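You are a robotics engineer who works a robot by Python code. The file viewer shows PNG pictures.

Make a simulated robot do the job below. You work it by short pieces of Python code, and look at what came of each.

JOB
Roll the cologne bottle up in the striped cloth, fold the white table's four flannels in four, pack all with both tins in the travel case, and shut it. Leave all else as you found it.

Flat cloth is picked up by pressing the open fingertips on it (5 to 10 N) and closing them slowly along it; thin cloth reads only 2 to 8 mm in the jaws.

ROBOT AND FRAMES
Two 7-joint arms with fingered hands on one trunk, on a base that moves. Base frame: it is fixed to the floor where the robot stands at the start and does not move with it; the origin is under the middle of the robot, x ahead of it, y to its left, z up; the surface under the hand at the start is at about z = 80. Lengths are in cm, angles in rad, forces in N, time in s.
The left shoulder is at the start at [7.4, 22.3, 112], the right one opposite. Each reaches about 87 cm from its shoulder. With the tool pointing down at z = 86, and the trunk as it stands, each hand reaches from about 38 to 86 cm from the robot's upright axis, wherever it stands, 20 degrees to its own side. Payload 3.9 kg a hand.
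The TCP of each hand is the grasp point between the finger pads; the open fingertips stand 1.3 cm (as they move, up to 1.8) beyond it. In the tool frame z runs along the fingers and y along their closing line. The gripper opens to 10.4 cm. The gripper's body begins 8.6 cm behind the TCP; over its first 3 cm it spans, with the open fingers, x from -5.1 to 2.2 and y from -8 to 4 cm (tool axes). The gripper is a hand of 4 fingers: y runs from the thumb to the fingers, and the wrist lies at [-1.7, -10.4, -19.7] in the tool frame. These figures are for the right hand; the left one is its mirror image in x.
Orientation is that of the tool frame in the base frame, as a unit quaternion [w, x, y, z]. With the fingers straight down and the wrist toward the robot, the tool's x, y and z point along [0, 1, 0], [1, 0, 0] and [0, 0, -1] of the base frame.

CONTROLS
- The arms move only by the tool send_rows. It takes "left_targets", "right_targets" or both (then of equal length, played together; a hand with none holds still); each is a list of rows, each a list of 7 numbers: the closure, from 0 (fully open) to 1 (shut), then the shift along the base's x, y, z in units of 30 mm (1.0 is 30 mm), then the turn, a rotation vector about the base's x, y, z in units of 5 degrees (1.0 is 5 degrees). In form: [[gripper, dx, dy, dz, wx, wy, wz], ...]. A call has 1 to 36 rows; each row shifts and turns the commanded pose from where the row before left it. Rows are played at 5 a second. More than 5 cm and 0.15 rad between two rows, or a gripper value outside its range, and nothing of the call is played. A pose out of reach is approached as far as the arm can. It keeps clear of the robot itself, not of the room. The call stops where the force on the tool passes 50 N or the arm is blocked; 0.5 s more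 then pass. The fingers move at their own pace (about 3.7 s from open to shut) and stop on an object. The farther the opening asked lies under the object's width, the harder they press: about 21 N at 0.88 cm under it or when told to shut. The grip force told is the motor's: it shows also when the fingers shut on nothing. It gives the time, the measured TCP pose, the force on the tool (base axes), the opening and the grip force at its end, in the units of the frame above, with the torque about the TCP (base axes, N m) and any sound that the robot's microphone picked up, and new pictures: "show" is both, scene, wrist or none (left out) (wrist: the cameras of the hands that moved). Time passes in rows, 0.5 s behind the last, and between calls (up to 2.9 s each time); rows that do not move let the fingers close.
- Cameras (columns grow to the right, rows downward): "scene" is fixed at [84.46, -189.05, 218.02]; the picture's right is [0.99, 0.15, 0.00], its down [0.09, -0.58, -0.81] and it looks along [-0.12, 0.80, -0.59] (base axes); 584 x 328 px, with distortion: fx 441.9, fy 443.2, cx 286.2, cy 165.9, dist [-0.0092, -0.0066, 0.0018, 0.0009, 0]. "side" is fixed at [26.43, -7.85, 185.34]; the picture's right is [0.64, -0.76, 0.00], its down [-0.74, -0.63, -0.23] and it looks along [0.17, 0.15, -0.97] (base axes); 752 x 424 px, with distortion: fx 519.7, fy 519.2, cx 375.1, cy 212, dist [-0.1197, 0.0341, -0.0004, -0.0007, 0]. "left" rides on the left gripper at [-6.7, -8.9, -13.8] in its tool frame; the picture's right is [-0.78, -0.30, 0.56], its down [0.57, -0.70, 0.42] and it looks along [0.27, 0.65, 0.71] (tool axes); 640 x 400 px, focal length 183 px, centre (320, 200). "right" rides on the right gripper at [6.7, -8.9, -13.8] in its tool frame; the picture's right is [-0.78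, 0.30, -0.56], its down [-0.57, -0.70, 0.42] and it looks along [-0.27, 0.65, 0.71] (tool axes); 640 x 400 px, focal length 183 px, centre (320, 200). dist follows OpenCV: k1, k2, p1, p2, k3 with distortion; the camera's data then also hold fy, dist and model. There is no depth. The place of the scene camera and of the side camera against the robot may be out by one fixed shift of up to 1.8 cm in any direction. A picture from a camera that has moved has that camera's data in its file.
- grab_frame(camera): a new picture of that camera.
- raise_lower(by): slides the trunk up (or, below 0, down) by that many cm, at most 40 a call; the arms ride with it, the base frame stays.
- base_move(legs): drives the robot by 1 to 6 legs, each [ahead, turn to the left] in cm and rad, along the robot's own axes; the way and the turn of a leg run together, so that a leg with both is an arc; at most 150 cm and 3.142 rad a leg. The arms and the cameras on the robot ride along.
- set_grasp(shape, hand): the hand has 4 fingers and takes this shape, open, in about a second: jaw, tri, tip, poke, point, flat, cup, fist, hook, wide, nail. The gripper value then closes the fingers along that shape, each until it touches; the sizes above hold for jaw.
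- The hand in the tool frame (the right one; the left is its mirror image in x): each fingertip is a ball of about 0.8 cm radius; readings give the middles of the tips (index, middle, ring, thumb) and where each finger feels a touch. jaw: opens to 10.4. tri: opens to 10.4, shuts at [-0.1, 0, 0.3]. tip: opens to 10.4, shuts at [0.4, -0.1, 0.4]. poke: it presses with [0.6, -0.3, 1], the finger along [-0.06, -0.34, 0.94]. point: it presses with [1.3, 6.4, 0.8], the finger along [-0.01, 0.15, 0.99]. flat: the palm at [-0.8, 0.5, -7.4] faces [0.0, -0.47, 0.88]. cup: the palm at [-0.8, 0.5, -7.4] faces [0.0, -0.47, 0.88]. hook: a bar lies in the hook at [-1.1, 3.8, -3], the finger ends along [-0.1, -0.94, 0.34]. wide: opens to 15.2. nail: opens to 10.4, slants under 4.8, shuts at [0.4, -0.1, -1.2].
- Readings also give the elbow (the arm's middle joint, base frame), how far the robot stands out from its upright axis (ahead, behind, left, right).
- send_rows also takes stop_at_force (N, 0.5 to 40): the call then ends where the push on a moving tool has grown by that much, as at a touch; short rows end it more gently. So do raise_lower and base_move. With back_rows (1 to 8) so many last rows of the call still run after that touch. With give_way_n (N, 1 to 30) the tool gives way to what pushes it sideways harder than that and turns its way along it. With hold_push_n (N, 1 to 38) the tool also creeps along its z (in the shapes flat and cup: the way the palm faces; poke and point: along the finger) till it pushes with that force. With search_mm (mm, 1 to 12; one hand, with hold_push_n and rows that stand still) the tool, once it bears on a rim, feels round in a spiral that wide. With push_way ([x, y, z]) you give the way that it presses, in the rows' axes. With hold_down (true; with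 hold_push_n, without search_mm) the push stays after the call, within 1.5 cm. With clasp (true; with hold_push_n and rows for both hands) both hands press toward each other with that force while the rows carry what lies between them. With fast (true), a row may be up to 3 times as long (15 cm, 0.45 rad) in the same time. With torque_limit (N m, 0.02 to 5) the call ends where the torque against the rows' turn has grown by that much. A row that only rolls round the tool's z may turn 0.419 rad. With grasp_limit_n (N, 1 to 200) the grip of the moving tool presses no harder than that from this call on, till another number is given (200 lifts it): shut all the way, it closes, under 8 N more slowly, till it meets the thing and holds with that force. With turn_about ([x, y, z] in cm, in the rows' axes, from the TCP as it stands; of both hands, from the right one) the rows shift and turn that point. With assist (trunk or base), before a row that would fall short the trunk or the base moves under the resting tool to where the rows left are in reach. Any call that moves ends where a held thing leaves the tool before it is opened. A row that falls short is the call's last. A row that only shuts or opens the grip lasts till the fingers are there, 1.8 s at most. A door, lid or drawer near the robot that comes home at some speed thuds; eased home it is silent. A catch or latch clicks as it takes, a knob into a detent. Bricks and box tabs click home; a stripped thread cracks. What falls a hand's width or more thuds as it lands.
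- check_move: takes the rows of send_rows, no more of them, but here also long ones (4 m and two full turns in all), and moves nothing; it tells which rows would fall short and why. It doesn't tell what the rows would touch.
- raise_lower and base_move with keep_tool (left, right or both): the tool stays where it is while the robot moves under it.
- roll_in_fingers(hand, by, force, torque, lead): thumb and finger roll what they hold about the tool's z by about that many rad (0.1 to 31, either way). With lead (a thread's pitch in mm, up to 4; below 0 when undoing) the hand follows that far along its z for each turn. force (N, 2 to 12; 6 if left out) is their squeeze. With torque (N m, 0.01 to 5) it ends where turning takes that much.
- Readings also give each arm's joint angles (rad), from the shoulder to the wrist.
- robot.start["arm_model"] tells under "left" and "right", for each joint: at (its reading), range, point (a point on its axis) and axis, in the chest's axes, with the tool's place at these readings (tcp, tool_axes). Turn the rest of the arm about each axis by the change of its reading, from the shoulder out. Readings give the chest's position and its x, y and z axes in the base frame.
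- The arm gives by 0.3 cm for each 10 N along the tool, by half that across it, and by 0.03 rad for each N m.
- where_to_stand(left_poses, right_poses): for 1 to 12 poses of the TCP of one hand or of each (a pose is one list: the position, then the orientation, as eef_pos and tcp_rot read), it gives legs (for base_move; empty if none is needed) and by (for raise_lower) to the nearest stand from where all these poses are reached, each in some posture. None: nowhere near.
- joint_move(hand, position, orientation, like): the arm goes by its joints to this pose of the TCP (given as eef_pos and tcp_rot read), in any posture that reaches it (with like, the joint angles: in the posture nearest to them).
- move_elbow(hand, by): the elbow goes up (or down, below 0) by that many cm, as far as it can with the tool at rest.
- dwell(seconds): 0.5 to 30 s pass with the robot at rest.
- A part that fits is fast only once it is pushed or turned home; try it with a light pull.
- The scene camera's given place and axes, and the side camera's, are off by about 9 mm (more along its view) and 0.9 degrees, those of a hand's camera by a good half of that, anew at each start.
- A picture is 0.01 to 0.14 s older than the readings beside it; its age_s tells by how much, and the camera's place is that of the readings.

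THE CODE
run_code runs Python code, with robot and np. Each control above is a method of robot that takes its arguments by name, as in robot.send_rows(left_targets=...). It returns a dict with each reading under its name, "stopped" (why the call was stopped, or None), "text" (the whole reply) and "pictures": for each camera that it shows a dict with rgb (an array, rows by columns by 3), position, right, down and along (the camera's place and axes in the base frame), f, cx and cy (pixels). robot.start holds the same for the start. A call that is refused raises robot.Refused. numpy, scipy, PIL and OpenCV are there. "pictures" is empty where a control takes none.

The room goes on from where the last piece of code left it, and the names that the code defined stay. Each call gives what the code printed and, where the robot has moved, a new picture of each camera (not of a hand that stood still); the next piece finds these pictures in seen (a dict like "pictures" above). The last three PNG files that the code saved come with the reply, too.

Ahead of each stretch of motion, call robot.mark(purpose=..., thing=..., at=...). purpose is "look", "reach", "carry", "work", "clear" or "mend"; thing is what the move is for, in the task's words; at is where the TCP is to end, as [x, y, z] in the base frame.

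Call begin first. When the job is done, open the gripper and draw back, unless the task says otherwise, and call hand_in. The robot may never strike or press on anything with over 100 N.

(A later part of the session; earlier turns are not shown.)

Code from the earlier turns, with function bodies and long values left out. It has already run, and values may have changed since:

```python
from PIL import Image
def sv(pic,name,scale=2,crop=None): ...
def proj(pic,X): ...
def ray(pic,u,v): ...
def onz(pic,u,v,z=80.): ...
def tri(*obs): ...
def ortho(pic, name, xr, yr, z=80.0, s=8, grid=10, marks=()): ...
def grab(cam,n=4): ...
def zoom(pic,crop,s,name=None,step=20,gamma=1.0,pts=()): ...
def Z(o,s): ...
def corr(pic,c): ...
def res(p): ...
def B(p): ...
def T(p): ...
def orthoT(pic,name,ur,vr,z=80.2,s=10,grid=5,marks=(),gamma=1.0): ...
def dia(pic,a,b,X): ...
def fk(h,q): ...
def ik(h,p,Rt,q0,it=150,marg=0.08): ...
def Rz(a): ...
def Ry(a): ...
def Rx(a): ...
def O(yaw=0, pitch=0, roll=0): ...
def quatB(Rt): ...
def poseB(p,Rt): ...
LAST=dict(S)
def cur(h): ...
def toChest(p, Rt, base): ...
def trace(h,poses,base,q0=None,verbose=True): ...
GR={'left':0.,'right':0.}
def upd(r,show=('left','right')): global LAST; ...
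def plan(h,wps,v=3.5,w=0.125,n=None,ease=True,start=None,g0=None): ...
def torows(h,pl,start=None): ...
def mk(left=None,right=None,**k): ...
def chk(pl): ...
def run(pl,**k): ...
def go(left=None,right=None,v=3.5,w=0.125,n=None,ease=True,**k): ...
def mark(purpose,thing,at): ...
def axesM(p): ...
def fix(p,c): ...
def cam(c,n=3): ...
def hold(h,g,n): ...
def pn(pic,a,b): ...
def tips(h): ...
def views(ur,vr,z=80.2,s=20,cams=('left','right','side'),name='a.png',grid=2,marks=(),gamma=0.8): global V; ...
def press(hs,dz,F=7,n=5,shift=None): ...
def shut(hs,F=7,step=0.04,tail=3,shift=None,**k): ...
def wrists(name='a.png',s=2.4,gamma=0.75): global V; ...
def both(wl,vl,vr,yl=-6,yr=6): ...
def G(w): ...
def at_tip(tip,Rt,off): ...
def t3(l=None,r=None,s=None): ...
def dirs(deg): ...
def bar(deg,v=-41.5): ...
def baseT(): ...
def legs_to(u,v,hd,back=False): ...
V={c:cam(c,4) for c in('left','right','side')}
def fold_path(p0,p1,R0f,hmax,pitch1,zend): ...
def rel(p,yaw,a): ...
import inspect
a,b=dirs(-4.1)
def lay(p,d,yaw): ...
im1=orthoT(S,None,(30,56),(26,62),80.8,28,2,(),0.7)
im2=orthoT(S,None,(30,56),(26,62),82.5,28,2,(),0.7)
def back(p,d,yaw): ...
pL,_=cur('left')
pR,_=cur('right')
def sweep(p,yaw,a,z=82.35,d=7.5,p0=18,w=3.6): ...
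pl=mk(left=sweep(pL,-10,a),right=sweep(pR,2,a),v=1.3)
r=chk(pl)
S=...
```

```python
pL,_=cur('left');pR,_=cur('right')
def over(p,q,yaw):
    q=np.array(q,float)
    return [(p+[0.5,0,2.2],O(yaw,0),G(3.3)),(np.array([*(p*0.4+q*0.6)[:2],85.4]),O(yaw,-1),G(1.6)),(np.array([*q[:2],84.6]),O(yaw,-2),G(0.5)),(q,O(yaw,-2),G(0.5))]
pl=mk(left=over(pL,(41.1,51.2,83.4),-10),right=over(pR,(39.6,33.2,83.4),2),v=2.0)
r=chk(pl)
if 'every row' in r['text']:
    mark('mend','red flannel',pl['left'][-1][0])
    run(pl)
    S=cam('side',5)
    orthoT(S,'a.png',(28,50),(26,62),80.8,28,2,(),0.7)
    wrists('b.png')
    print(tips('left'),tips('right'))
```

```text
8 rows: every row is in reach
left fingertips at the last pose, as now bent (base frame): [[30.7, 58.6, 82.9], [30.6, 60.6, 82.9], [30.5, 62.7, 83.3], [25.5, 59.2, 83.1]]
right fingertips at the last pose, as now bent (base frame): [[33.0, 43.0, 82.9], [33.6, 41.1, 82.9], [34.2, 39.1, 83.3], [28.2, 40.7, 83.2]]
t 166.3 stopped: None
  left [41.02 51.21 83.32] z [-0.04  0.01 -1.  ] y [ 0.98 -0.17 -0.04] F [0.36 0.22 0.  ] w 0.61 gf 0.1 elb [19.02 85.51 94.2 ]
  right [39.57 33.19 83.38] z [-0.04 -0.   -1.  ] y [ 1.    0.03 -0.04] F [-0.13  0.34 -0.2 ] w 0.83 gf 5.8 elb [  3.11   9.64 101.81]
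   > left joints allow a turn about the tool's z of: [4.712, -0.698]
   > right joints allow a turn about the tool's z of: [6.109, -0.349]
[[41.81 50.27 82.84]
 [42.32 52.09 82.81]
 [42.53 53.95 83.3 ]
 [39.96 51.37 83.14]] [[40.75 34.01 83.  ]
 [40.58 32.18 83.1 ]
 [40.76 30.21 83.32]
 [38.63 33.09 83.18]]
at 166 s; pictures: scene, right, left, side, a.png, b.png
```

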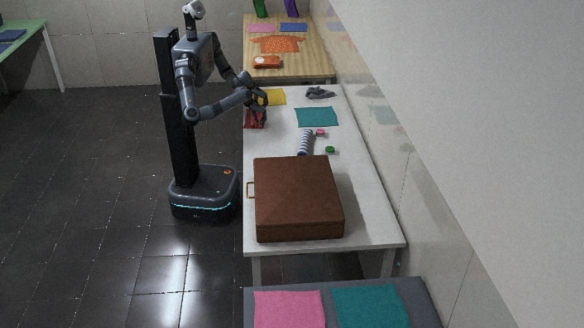

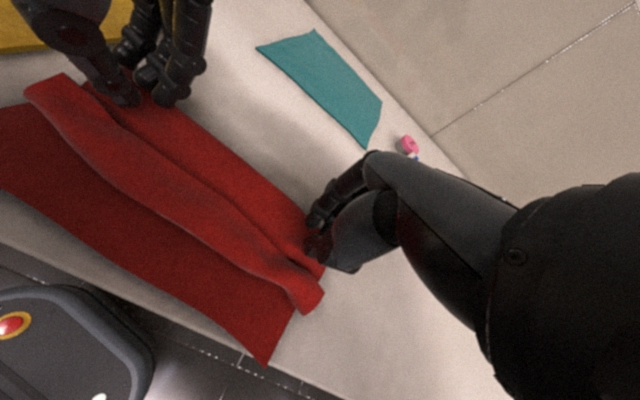

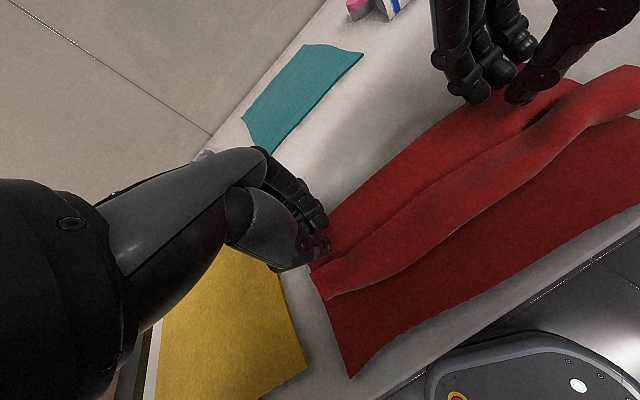

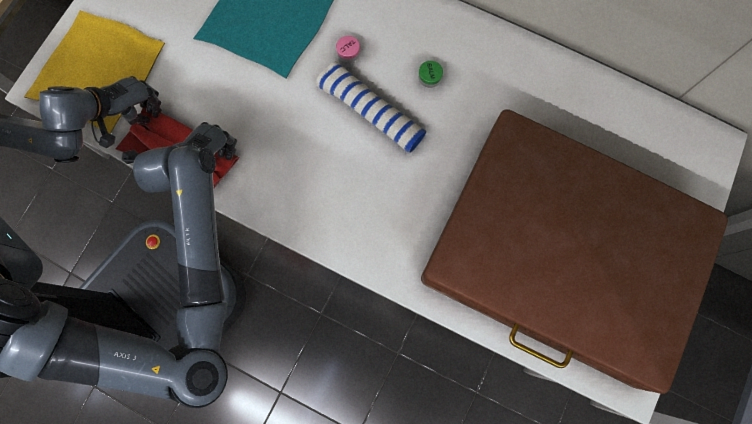

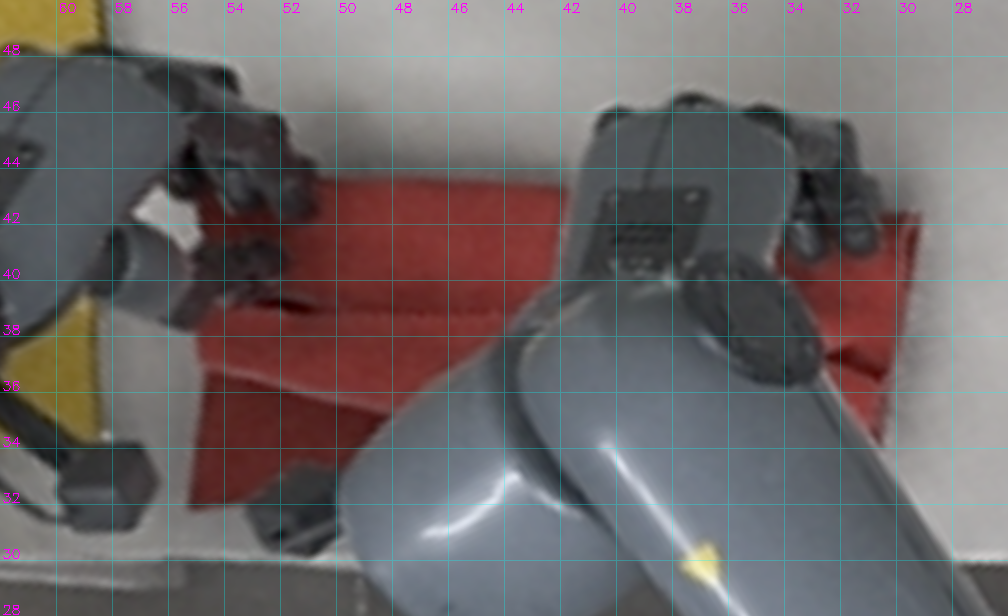

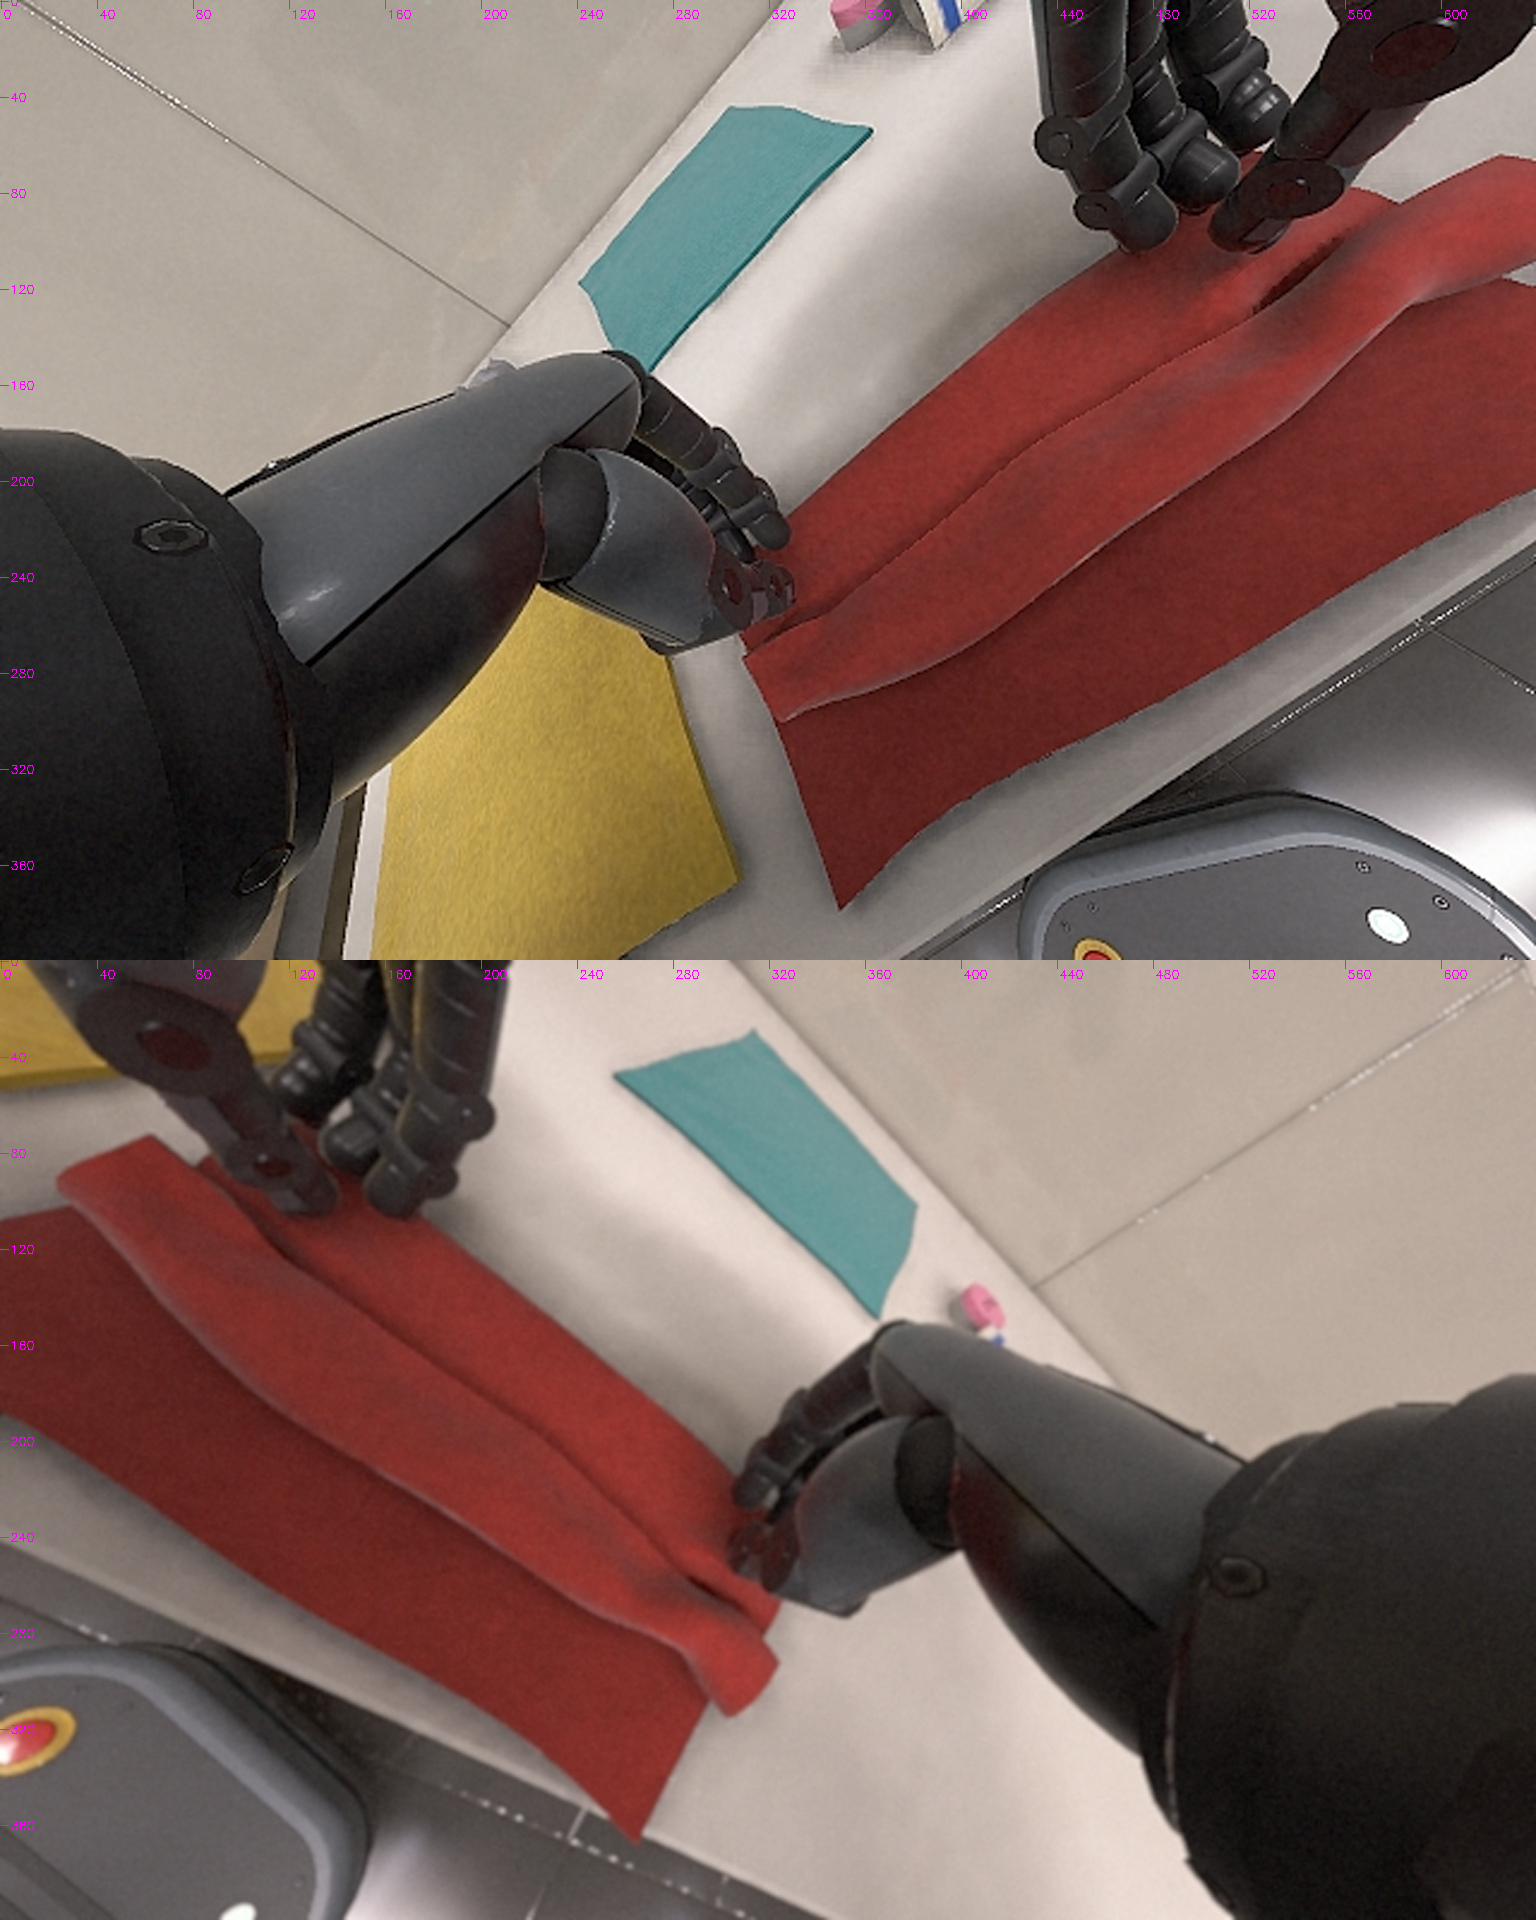

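```python
mark('mend','red flannel',(38.0,51.7,82))
r=press(('left','right'),1.35,F=4,n=2)
print(tips('left'),tips('right'))
def spread(hs,w1,F=4,n=14):
    pl={}
    for h in hs:
        p,Rt=cur(h);w0=(1-GR[h])*10.4;y=Rt[:,1].copy()
        pl[h]=[(p-y*(w1-w0)/2*min(1,max(0,(i+1)/n)),Rt,G(w0+(w1-w0)*min(1,(i+1)/n))) for i in range(n+1)]
    return pl
pl=spread(('left','right'),4.5,n=8)
r=chk(pl)
if 'every row' in r['text']:
    run(pl,hold_push_n=4)
    wrists('b.png')
    print(tips('left'),tips('right'))
```

```text
t 167.6 stopped: None
  left [40.99 51.12 81.87] z [-0.03  0.   -1.  ] y [ 0.98 -0.17 -0.03] F [-0.38 -0.73  3.5 ] w 0.38 gf 0.2 elb [18.55 85.64 94.11]
  right [39.62 33.21 81.71] z [-0.03  0.   -1.  ] y [ 1.    0.03 -0.03] F [0.05 0.19 3.1 ] w 0.45 gf 0.1 elb [  2.85   9.82 101.48]
   > left_mean force: [0.03, -0.82, 3.57]
   > right_mean force: [0.66, 0.21, 3.52]
   > left joints allow a turn about the tool's z of: [4.712, -0.698]
   > right joints allow a turn about the tool's z of: [5.76, -0.349]
[[41.84 50.14 81.47]
 [42.14 52.03 81.57]
 [42.5  53.86 81.84]
 [39.93 51.29 81.68]] [[40.54 34.1  81.27]
 [40.7  32.12 81.26]
 [40.65 30.27 81.71]
 [38.57 33.11 81.49]]
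9 rows: every row is in reach
left fingertips at the last pose, as now bent (base frame): [[27.1, 58.5, 81.4], [27.0, 60.4, 81.5], [26.9, 62.2, 81.8], [25.0, 59.1, 81.5]]
right fingertips at the last pose, as now bent (base frame): [[29.6, 41.9, 81.2], [30.1, 40.1, 81.2], [30.6, 38.3, 81.6], [27.8, 40.6, 81.4]]
t 169.9 stopped: None
  left [39.12 51.5  81.83] z [-0.03  0.   -1.  ] y [ 0.99 -0.17 -0.03] F [ 1.12 -0.06  4.5 ] w 3.78 gf 2.5 elb [17.37 86.23 94.01]
  right [37.66 33.12 81.7 ] z [-0.03  0.   -1.  ] y [ 1.    0.04 -0.03] F [0.72 0.44 4.  ] w 4.1 gf 2.6 elb [  1.25   9.18 102.21]
   > left joints allow a turn about the tool's z of: [4.887, -0.698]
   > right joints allow a turn about the tool's z of: [1.222, -0.349]
[[41.64 50.19 81.39]
 [42.21 52.09 81.33]
 [42.26 54.14 81.81]
 [37.04 51.85 81.69]] [[40.56 34.13 81.2 ]
 [40.78 32.14 81.24]
 [40.37 29.99 81.57]
 [35.16 33.04 81.64]]
at 170 s; pictures: scene, right, left, side, b.png
```

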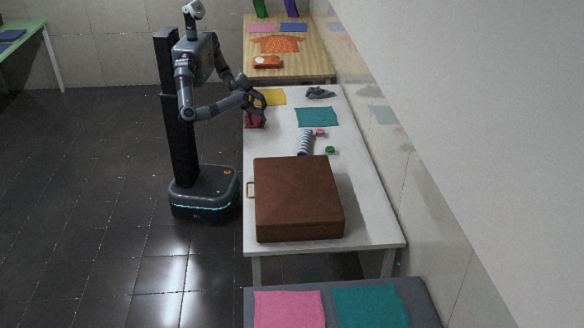

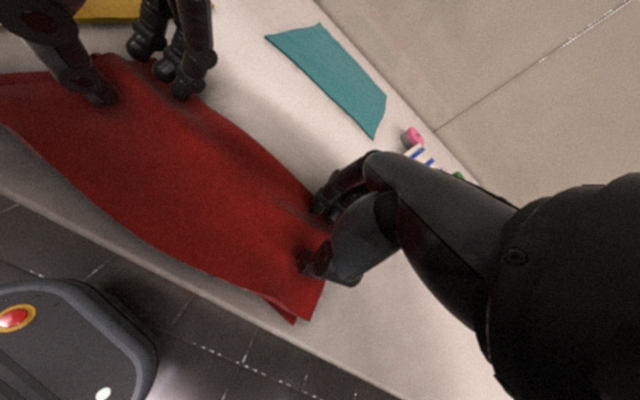

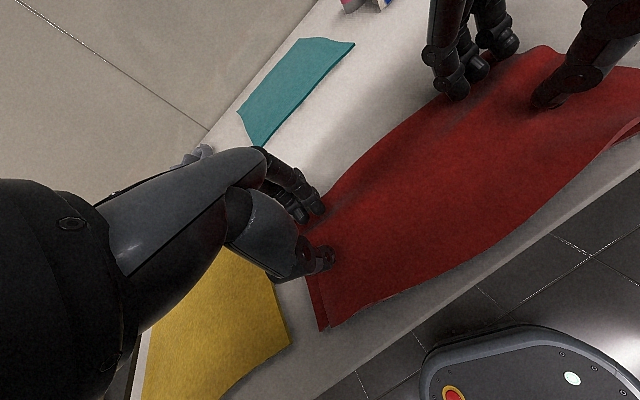

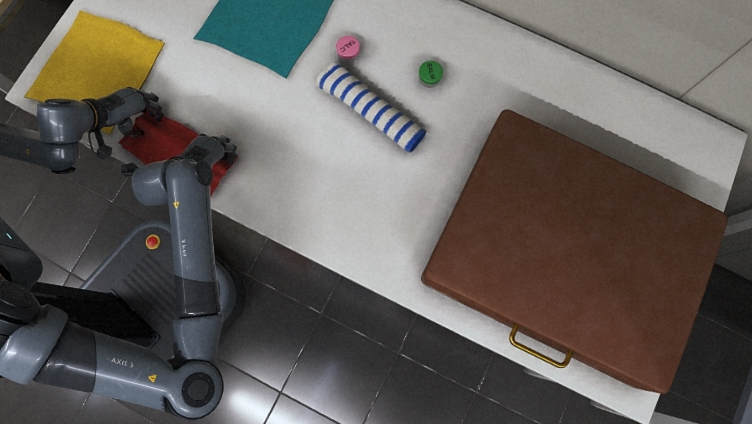

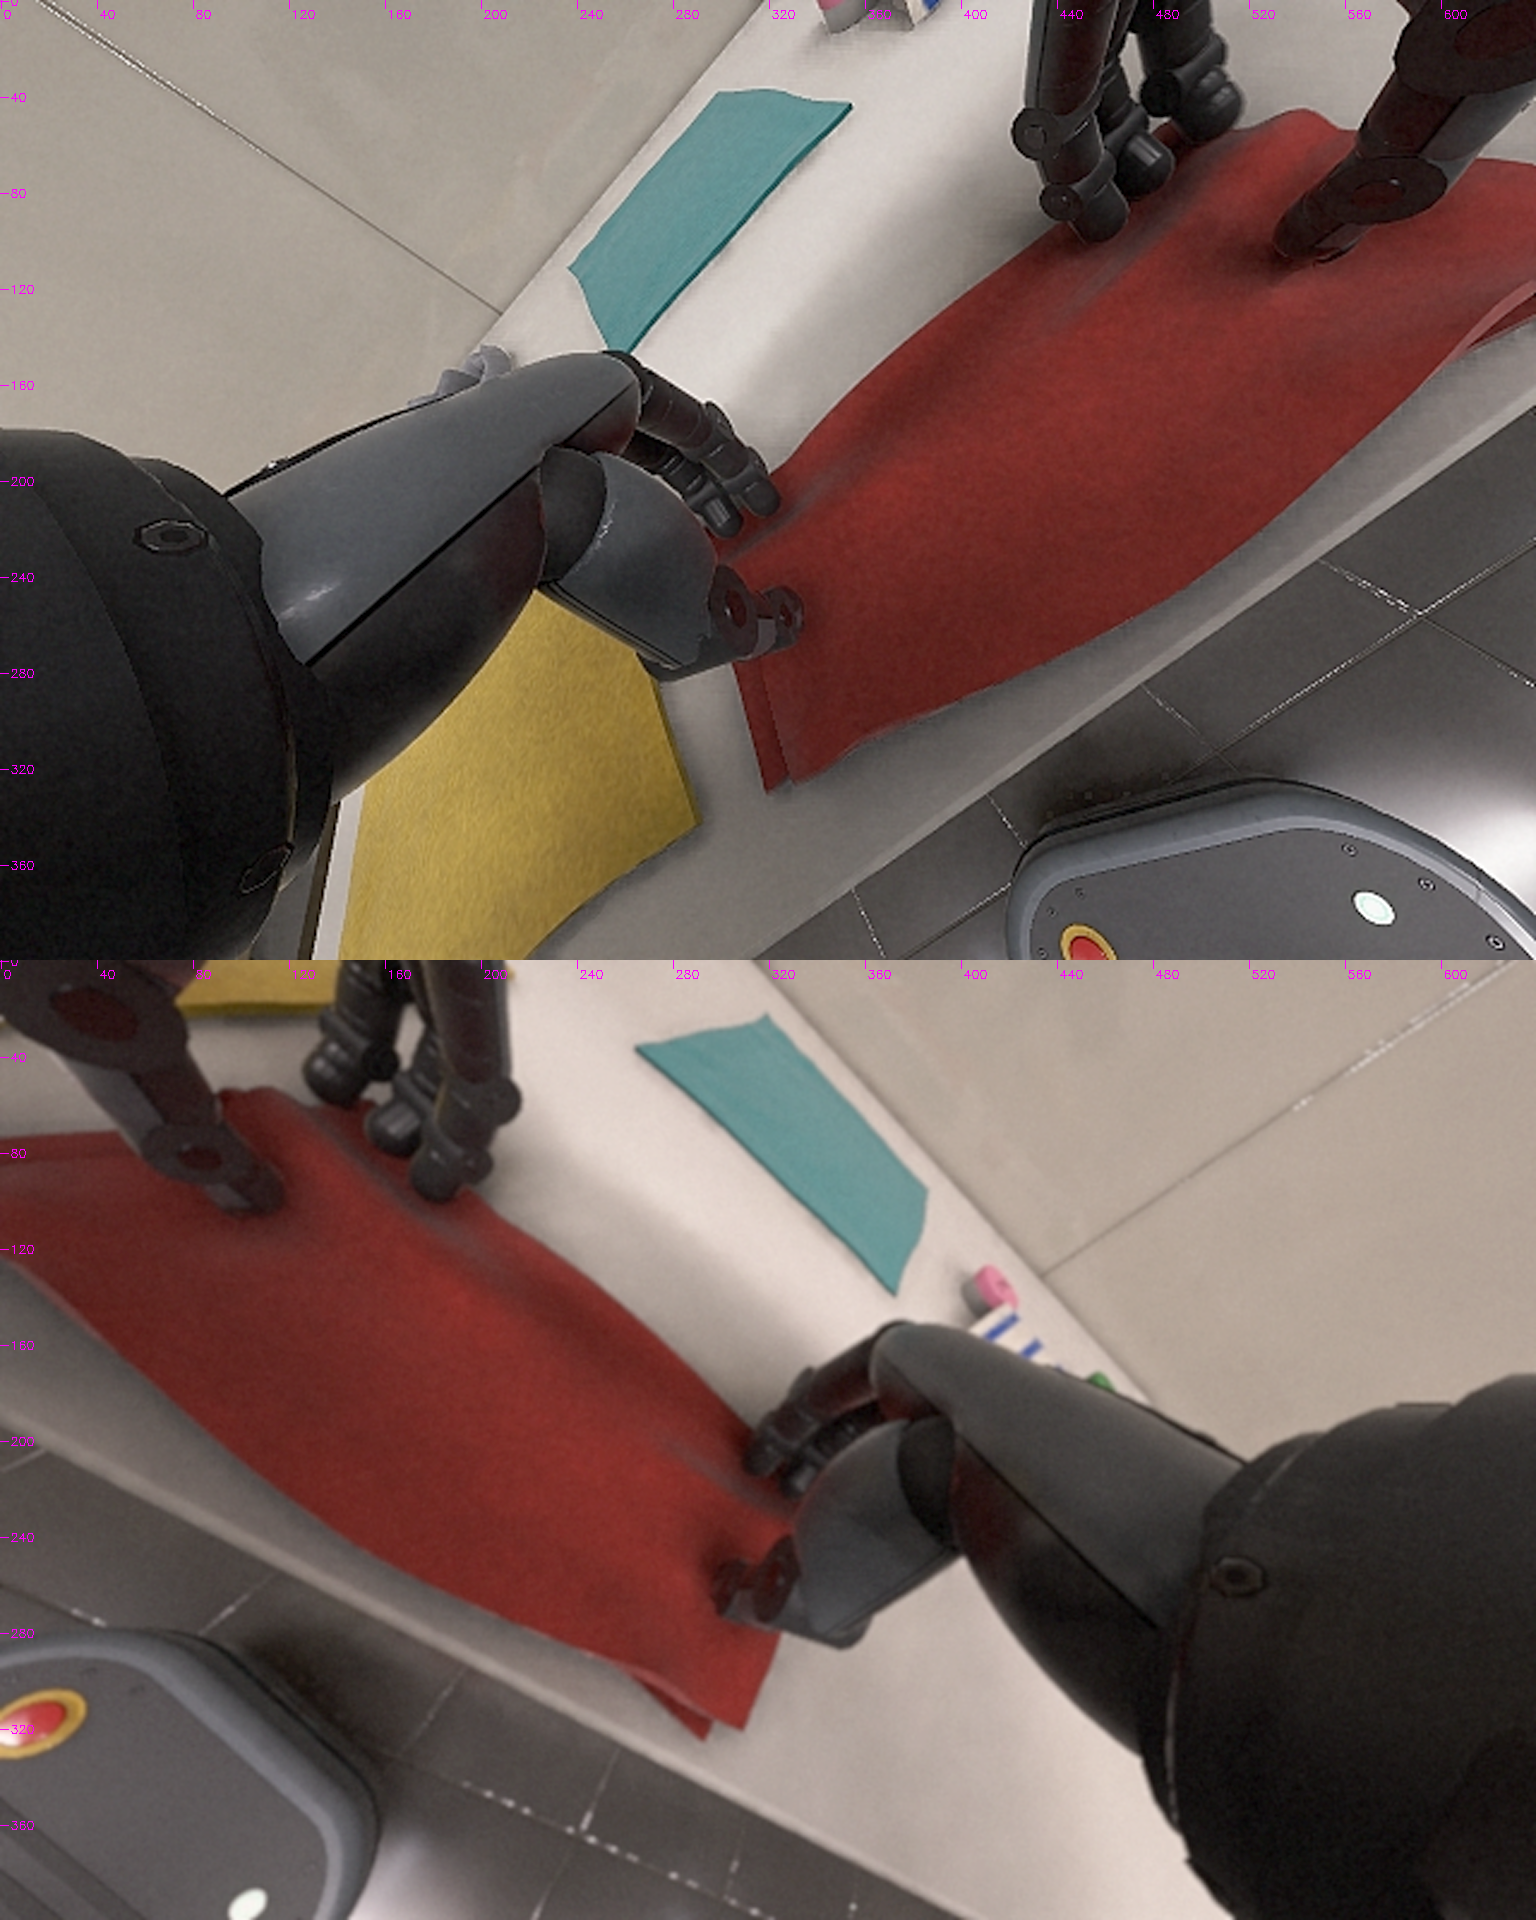

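```python
for h in('left','right'):
    print(h,np.round(LAST[h+'_joint angles'],2),'start',np.round(robot.start[h+'_joint angles'],2))
    print([np.round(j['range'],2).tolist() for j in robot.start['arm_model'][h]['joints']] if 'joints' in robot.start['arm_model'][h] else robot.start['arm_model'][h])
print(baseT());print(LAST['text'])
views((26,48),(26,60),z=80.8,s=24,cams=('left','right','side'),name='a.png')
```

```text
left [ 0.09  0.52 -0.99  2.2  -0.21 -1.55  1.16] start [ 0.2   1.05  0.14  2.31  0.96 -1.65  0.61]
{'at': [0.19687, 1.04877, 0.13928, 2.30575, 0.96464, -1.64602, 0.60772], 'range': [[-1.15192, 2.96706], [-0.40143, 2.56563], [-2.56563, 2.56563], [0.03491, 2.51327], [-2.86234, 2.86234], [-2.00713, 2.00713], [-3.00197, 3.00197]], 'point': [[6.98, 15.35, 0.01], [7.38, 22.29, 0.05], [8.63, 29.77, -4.16], [14.37, 47.27, -13.07], [23.25, 42.99, -7.53], [40.23, 34.85, 7.32], [43.51, 34.83, 2.91]], 'axis': [[0.0, -0.9553, -0.2956], [0.9806, -0.0578, 0.1871], [-0.1434, -0.8626, 0.4851], [0.2682, -0.5057, -0.82], [-0.6105, 0.5692, -0.5507], [-0.4596, -0.8209, -0.3389], [-0.5973, 0.0033, 0.802]], 'slides': [False, False, False, False, False, False, False], 'tcp': [50.56, 33.1, -12.39], 'tool_axes': [[0.0021, 1.0, -0.0026], [1.0, -0.0021, -0.0056], [-0.0056, -0.0026, -1.0]]}
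right [ 0.17  0.92 -0.54  2.14 -2.6   1.15 -2.54] start [ 1.11  0.99 -0.63  1.94 -2.14  1.67 -2.18]
{'at': [1.10881, 0.98594, -0.63111, 1.94395, -2.13768, 1.67377, -2.17765], 'range': [[-1.15192, 2.96706], [-0.40143, 2.56563], [-2.56563, 2.56563], [0.03491, 2.51327], [-2.86234, 2.86234], [-2.00713, 2.00713], [-3.00197, 3.00197]], 'point': [[6.98, -15.36, 0.01], [8.82, -21.98, 1.09], [14.83, -28.11, -0.14], [30.92, -40.63, -1.84], [37.89, -33.03, 2.79], [43.0, -10.58, 9.49], [46.32, -10.61, 5.1]], 'axis': [[0.0, -0.9554, 0.2955], [-0.4457, -0.2645, -0.8552], [0.6927, -0.707, -0.1423], [-0.1949, -0.3735, 0.9069], [0.394, 0.8169, 0.4211], [-0.6531, 0.5713, -0.4971], [0.6028, -0.0053, -0.7979]], 'slides': [False, False, False, False, False, False, False], 'tcp': [53.48, -9.01, -10.16], 'tool_axes': [[0.0042, 1.0, -0.0035], [1.0, -0.0042, 0.0012], [0.0012, -0.0035, -1.0]]}
(-1.952248845686123, 55.45206330195945, -13.732311794886378, 120.04)
time_s: 169.9
left_eef_pos: [26.12, 59.16, 81.83]
left_tcp_rot: [-0.01, 0.684, 0.729, -0.011]
left_contact_force: [1.1, 0.2, 4.5]
left_torque: [-0.04, -0.09, -0.04]
left_grip_width: 3.78
left_grasp_force: 2.5
left_shape: jaw
left_fingertips: [[-0.86, 2.72, 0.36], [1.11, 2.96, 0.41], [3.14, 2.65, -0.06], [0.0, -2.1, 0.2]]
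left_joint angles: [0.091, 0.524, -0.986, 2.203, -0.208, -1.546, 1.155]
left_elbow: [-3.09, 87.91, 94.01]
right_eef_pos: [28.96, 40.95, 81.7]
right_tcp_rot: [-0.011, 0.605, 0.796, -0.013]
right_contact_force: [0.6, 0.6, 4.0]
right_torque: [0.06, -0.14, 0.01]
right_grip_width: 4.1
right_grasp_force: 2.6
right_shape: jaw
right_fingertips: [[0.9, 2.95, 0.4], [-1.1, 3.09, 0.35], [-3.23, 2.59, 0.04], [0.01, -2.5, 0.15]]
right_joint angles: [0.173, 0.922, -0.539, 2.145, -2.602, 1.152, -2.538]
right_elbow: [-0.91, 9.22, 102.21]
left joints allow a turn about the tool's z of: [4.887, -0.698]
right joints allow a turn about the tool's z of: [1.222, -0.349]
trunk travel left (down, up): [-65.4, 28.6]
robot x, y, heading: [-14.72, 53.88, -0.006]
stands out: [51.0, 24.0, 42.0, 52.0]
chest position: [-14.75, 53.49, 120.04]
chest axes: [[1.0, -0.0058, 0.0003], [0.0058, 1.0, 0.0], [-0.0003, 0.0, 1.0]]
at 170 s; pictures: a.png
```

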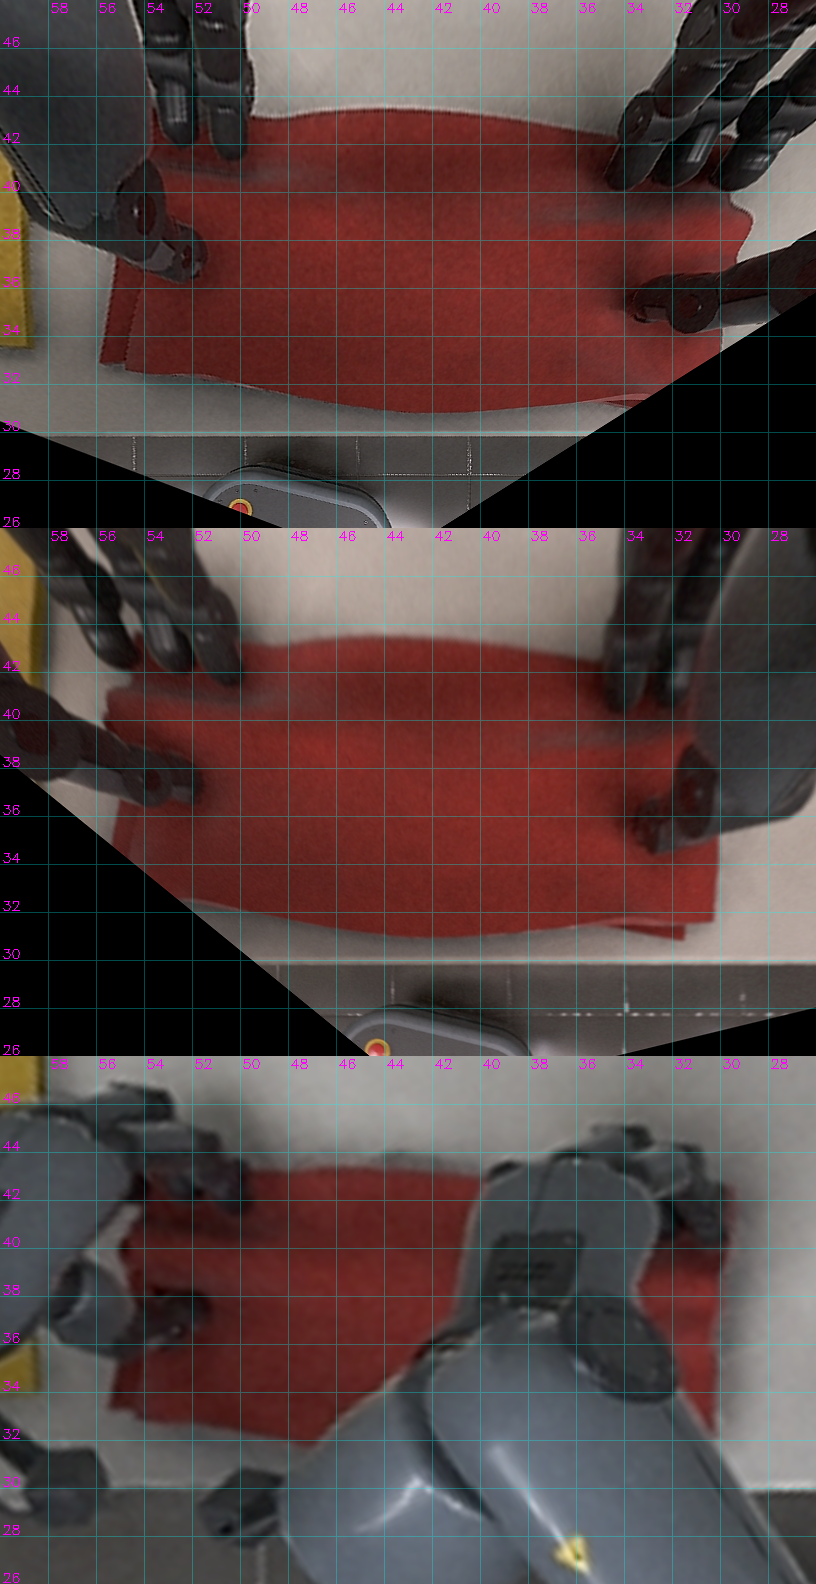

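```python
np.set_printoptions(precision=2,suppress=True)
bs=baseT()
print('left');trace('left',[((38,48,87),O(-40)),((36.7,42.7,85),O(-93)),((36.7,42.7,82),O(-93)),((36.7,42.7,93),O(-93)),((38.5,8,92),O(-90,25)),((38.5,18,82.5),O(-90,25)),((52,8,92),O(-90,25)),((52,18,82.5),O(-90,25))],bs)
print('right unflipped')
q0=[0.2,0.9,-0.5,2.1,0.5,-1.3,0.6]
for p,Rt in [((36,-2,100),O(-20)),((40,0,100),O(0)),((76,33,82),O(4)),((50,33,82.5),O(4,25)),((46,62.7,82),O(4)),((38,62.7,82.5),O(4,25))]:
    pc,Rc=toChest(p,Rt,bs);q,e=ik('right',pc,Rc,q0);print(p,q,round(e,3))
print('right flipped')
q0=LAST['right_joint angles']
for p,Rt in [((36,-2,100),O(-20)),((40,0,100),O(0)),((76,33,82),O(4)),((50,33,82.5),O(4,25)),((46,62.7,82),O(4)),((38,62.7,82.5),O(4,25))]:
    pc,Rc=toChest(p,Rt,bs);q,e=ik('right',pc,Rc,q0);print(p,q,round(e,3))
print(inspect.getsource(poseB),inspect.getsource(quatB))
print(robot.where_to_stand(left_poses=[poseB((76,51,81.4),O(-6))],right_poses=[poseB((76,33,81.4),O(6))]))
```

```text
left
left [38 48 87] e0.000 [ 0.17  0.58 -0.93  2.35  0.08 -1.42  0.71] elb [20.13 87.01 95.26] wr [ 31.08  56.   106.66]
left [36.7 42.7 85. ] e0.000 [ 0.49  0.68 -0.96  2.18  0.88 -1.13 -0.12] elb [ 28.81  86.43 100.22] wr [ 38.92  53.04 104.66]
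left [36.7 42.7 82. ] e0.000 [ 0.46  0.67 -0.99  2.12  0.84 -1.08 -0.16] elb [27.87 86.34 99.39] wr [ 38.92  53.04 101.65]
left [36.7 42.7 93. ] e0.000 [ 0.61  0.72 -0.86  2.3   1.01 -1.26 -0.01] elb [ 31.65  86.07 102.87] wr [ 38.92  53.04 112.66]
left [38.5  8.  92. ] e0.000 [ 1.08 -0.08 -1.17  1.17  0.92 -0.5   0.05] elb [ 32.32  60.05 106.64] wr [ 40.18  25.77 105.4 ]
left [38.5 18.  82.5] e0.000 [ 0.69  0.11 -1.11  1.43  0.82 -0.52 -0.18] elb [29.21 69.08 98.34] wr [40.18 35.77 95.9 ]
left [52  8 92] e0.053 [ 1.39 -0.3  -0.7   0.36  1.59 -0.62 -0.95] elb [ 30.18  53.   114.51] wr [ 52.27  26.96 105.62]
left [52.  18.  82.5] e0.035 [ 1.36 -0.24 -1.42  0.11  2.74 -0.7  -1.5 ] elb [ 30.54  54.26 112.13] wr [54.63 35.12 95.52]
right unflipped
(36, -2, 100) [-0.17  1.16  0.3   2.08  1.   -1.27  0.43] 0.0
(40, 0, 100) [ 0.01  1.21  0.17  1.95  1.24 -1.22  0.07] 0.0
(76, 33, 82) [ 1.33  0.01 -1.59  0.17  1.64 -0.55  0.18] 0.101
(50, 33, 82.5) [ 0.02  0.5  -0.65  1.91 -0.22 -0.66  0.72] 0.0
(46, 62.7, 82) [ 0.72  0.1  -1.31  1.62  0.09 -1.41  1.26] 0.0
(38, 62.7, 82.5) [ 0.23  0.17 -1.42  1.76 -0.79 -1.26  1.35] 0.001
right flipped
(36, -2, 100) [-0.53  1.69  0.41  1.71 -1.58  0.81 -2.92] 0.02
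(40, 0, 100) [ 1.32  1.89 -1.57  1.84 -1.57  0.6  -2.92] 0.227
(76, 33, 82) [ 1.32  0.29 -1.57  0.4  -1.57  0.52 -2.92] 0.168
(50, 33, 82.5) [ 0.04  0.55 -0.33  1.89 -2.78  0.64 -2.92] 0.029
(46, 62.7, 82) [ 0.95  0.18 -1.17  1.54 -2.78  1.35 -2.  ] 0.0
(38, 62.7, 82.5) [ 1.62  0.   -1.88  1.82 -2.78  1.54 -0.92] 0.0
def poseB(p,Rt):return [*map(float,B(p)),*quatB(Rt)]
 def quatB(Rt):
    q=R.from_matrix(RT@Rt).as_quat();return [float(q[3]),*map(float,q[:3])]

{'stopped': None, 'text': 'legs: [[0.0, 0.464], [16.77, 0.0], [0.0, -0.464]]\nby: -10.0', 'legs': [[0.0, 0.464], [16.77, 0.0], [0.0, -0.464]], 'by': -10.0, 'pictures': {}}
at 170 s; pictures: scene, side
```

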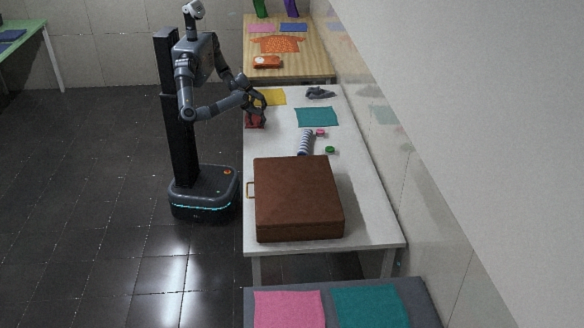

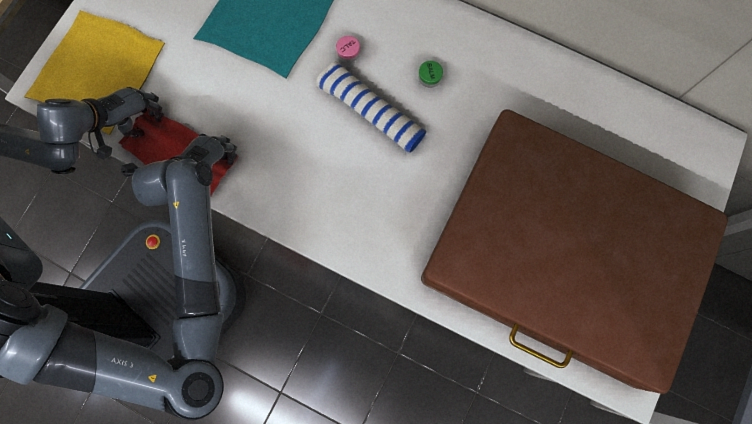

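```python
pL,_=cur('left');pR,_=cur('right')
pl=mk(left=[(pL+[0,0,2.5],O(-12),G(4.6)),((38.2,48.5,87.5),O(-40),G(5.8)),((36.8,42.7,86.0),O(-88),G(7)),((36.7,42.7,84.0),O(-93),G(7))],
      right=[(pR+[0,0,2.5],O(2),G(4.5)),((41,27,91),O(2),G(4.5)),((47,17,98),O(5,-5),G(4.5))],v=3.5)
r=chk(pl)
if 'every row' in r['text']:
    mark('reach','red flannel',pl['left'][-1][0])
    run(pl)
    q0=np.array(LAST['right_joint angles']);pc,Rc=toChest((40,-1,102),O(-12),baseT());q1,e=ik('right',pc,Rc,[0.0,1.1,0.0,2.0,0.9,-1.3,0.4]);print(q0,q1,e)
    bs=baseT()
    for t in np.linspace(0,1,9):
        x,Rm,P_,_=fk('right',q0+(q1-q0)*t);print(x@Rz(bs[2]).T+[bs[0],bs[1],bs[3]],(Rz(bs[2])@Rm)[:,2])
    views((26,48),(26,60),z=80.8,s=24,cams=('left','side'),name='a.png',marks=[tuple(t[:2]) for t in tips('left')])
```

```text
15 rows: every row is in reach
left fingertips at the last pose, as now bent (base frame): [[25.3, 47.4, 83.4], [27.3, 47.5, 83.6], [29.2, 48.4, 83.9], [25.4, 52.3, 83.6]]
right fingertips at the last pose, as now bent (base frame): [[44.1, 29.1, 97.2], [44.9, 27.2, 97.2], [45.0, 25.1, 97.6], [39.4, 26.6, 97.9]]
t 173.6 stopped: None
  left [36.62 42.79 83.88] z [ 0.01  0.01 -1.  ] y [-0.05 -1.   -0.01] F [0.22 0.05 0.5 ] w 6.88 gf 0.1 elb [ 29.41  86.74 100.93]
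  right [46.89 16.92 97.86] z [-0.09 -0.01 -1.  ] y [ 0.99  0.09 -0.09] F [-0.22 -0.05  0.  ] w 4.42 gf 0.1 elb [  6.18   4.31 113.2 ]
   > left joints allow a turn about the tool's z of: [3.491, -2.094]
   > right joints allow a turn about the tool's z of: [6.109, 0.0]
[ 0.55  1.22 -0.39  1.73 -1.89  1.21 -3.01] [ 0.05  1.17  0.19  1.98  1.08 -1.31  0.3 ] 9.836083541754097e-08
[46.88 17.01 97.93] [-0.09 -0.01 -1.  ]
[ 50.21  25.66 107.22] [ 0.14  0.63 -0.76]
[ 52.34  26.84 120.21] [ 0.35  0.93 -0.12]
[ 53.35  19.67 130.99] [0.51 0.66 0.55]
[ 53.35   7.66 134.59] [ 0.6  -0.01  0.8 ]
[ 52.23  -3.4  129.9 ] [ 0.6  -0.64  0.48]
[ 49.73  -8.85 119.85] [ 0.49 -0.85 -0.19]
[ 45.64  -7.39 109.26] [ 0.27 -0.56 -0.78]
[ 40.  -1. 102.] [ 0.  0. -1.]
at 174 s; pictures: scene, right, left, side, a.png
```

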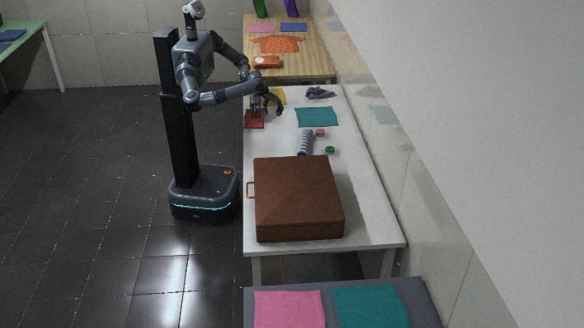

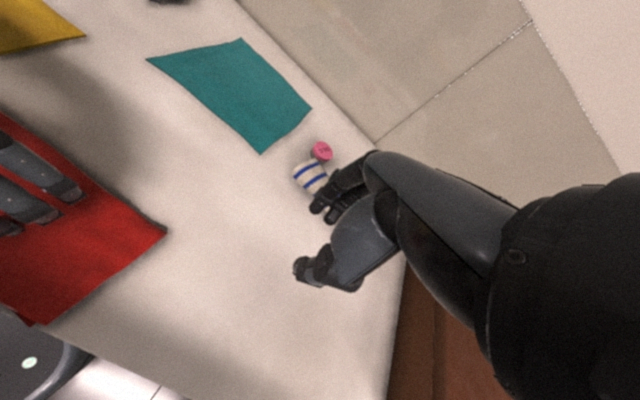

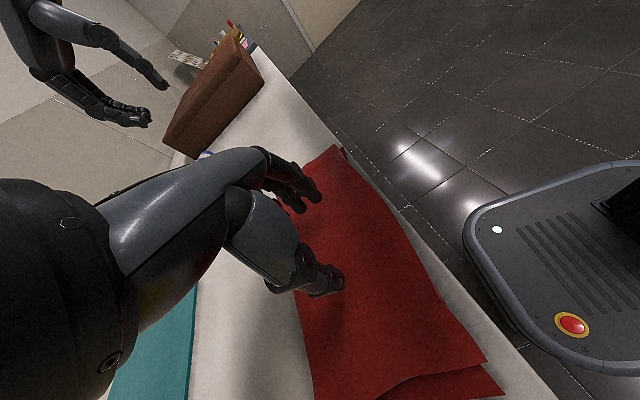

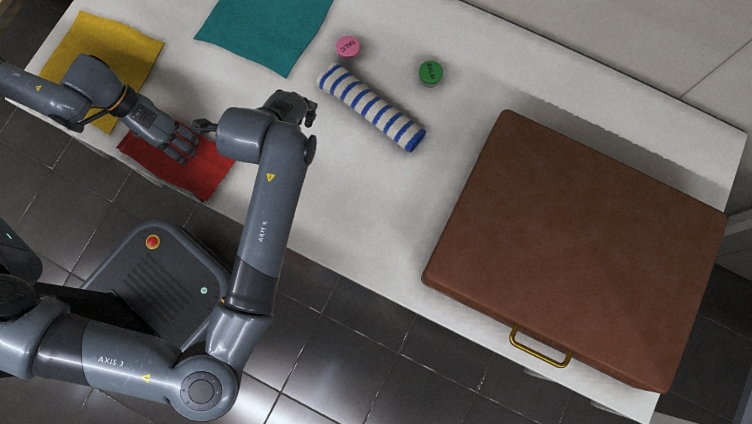

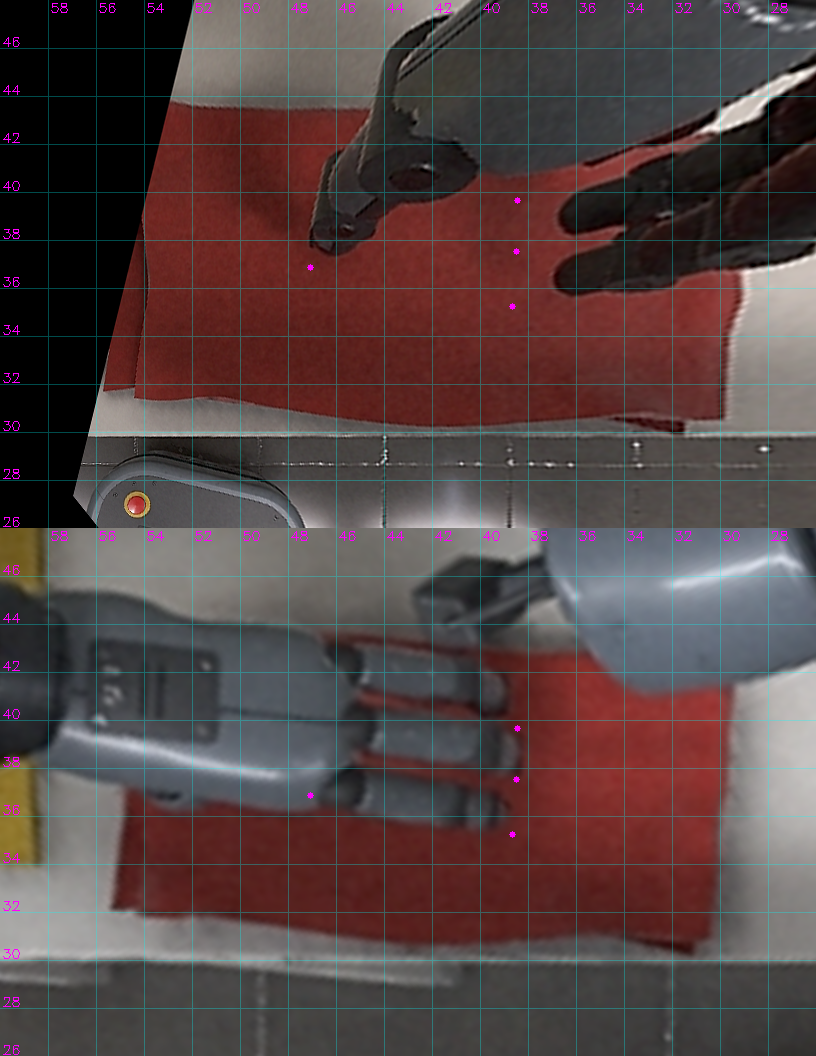

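```python
pk=(40,-1,104)
pc,Rc=toChest(pk,O(-12),baseT());q1,e=ik('right',pc,Rc,q1);print(q1,e)
mark('clear','red flannel',pk)
try:
    r=upd(robot.joint_move(hand='right',position=[float(x) for x in B(pk)],orientation=quatB(O(-12)),like=[float(x) for x in q1]),('right',))
    print(LAST['right_joint angles'])
except robot.Refused as ex:print('refused',ex)
```

```text
[ 0.07  1.2   0.2   1.98  1.12 -1.34  0.31] 2.6422289011574775e-09
t 178.5 stopped: None
  right [ 40.01  -1.06 103.96] z [-0. -0. -1.] y [ 0.98 -0.21 -0.  ] F [-0.14 -0.17 -0.1 ] w 4.42 gf 0.1 elb [ -2.77   4.76 110.22]
[0.07, 1.197, 0.206, 1.983, 1.115, -1.346, 0.309]
at 179 s; pictures: scene, right, side
```

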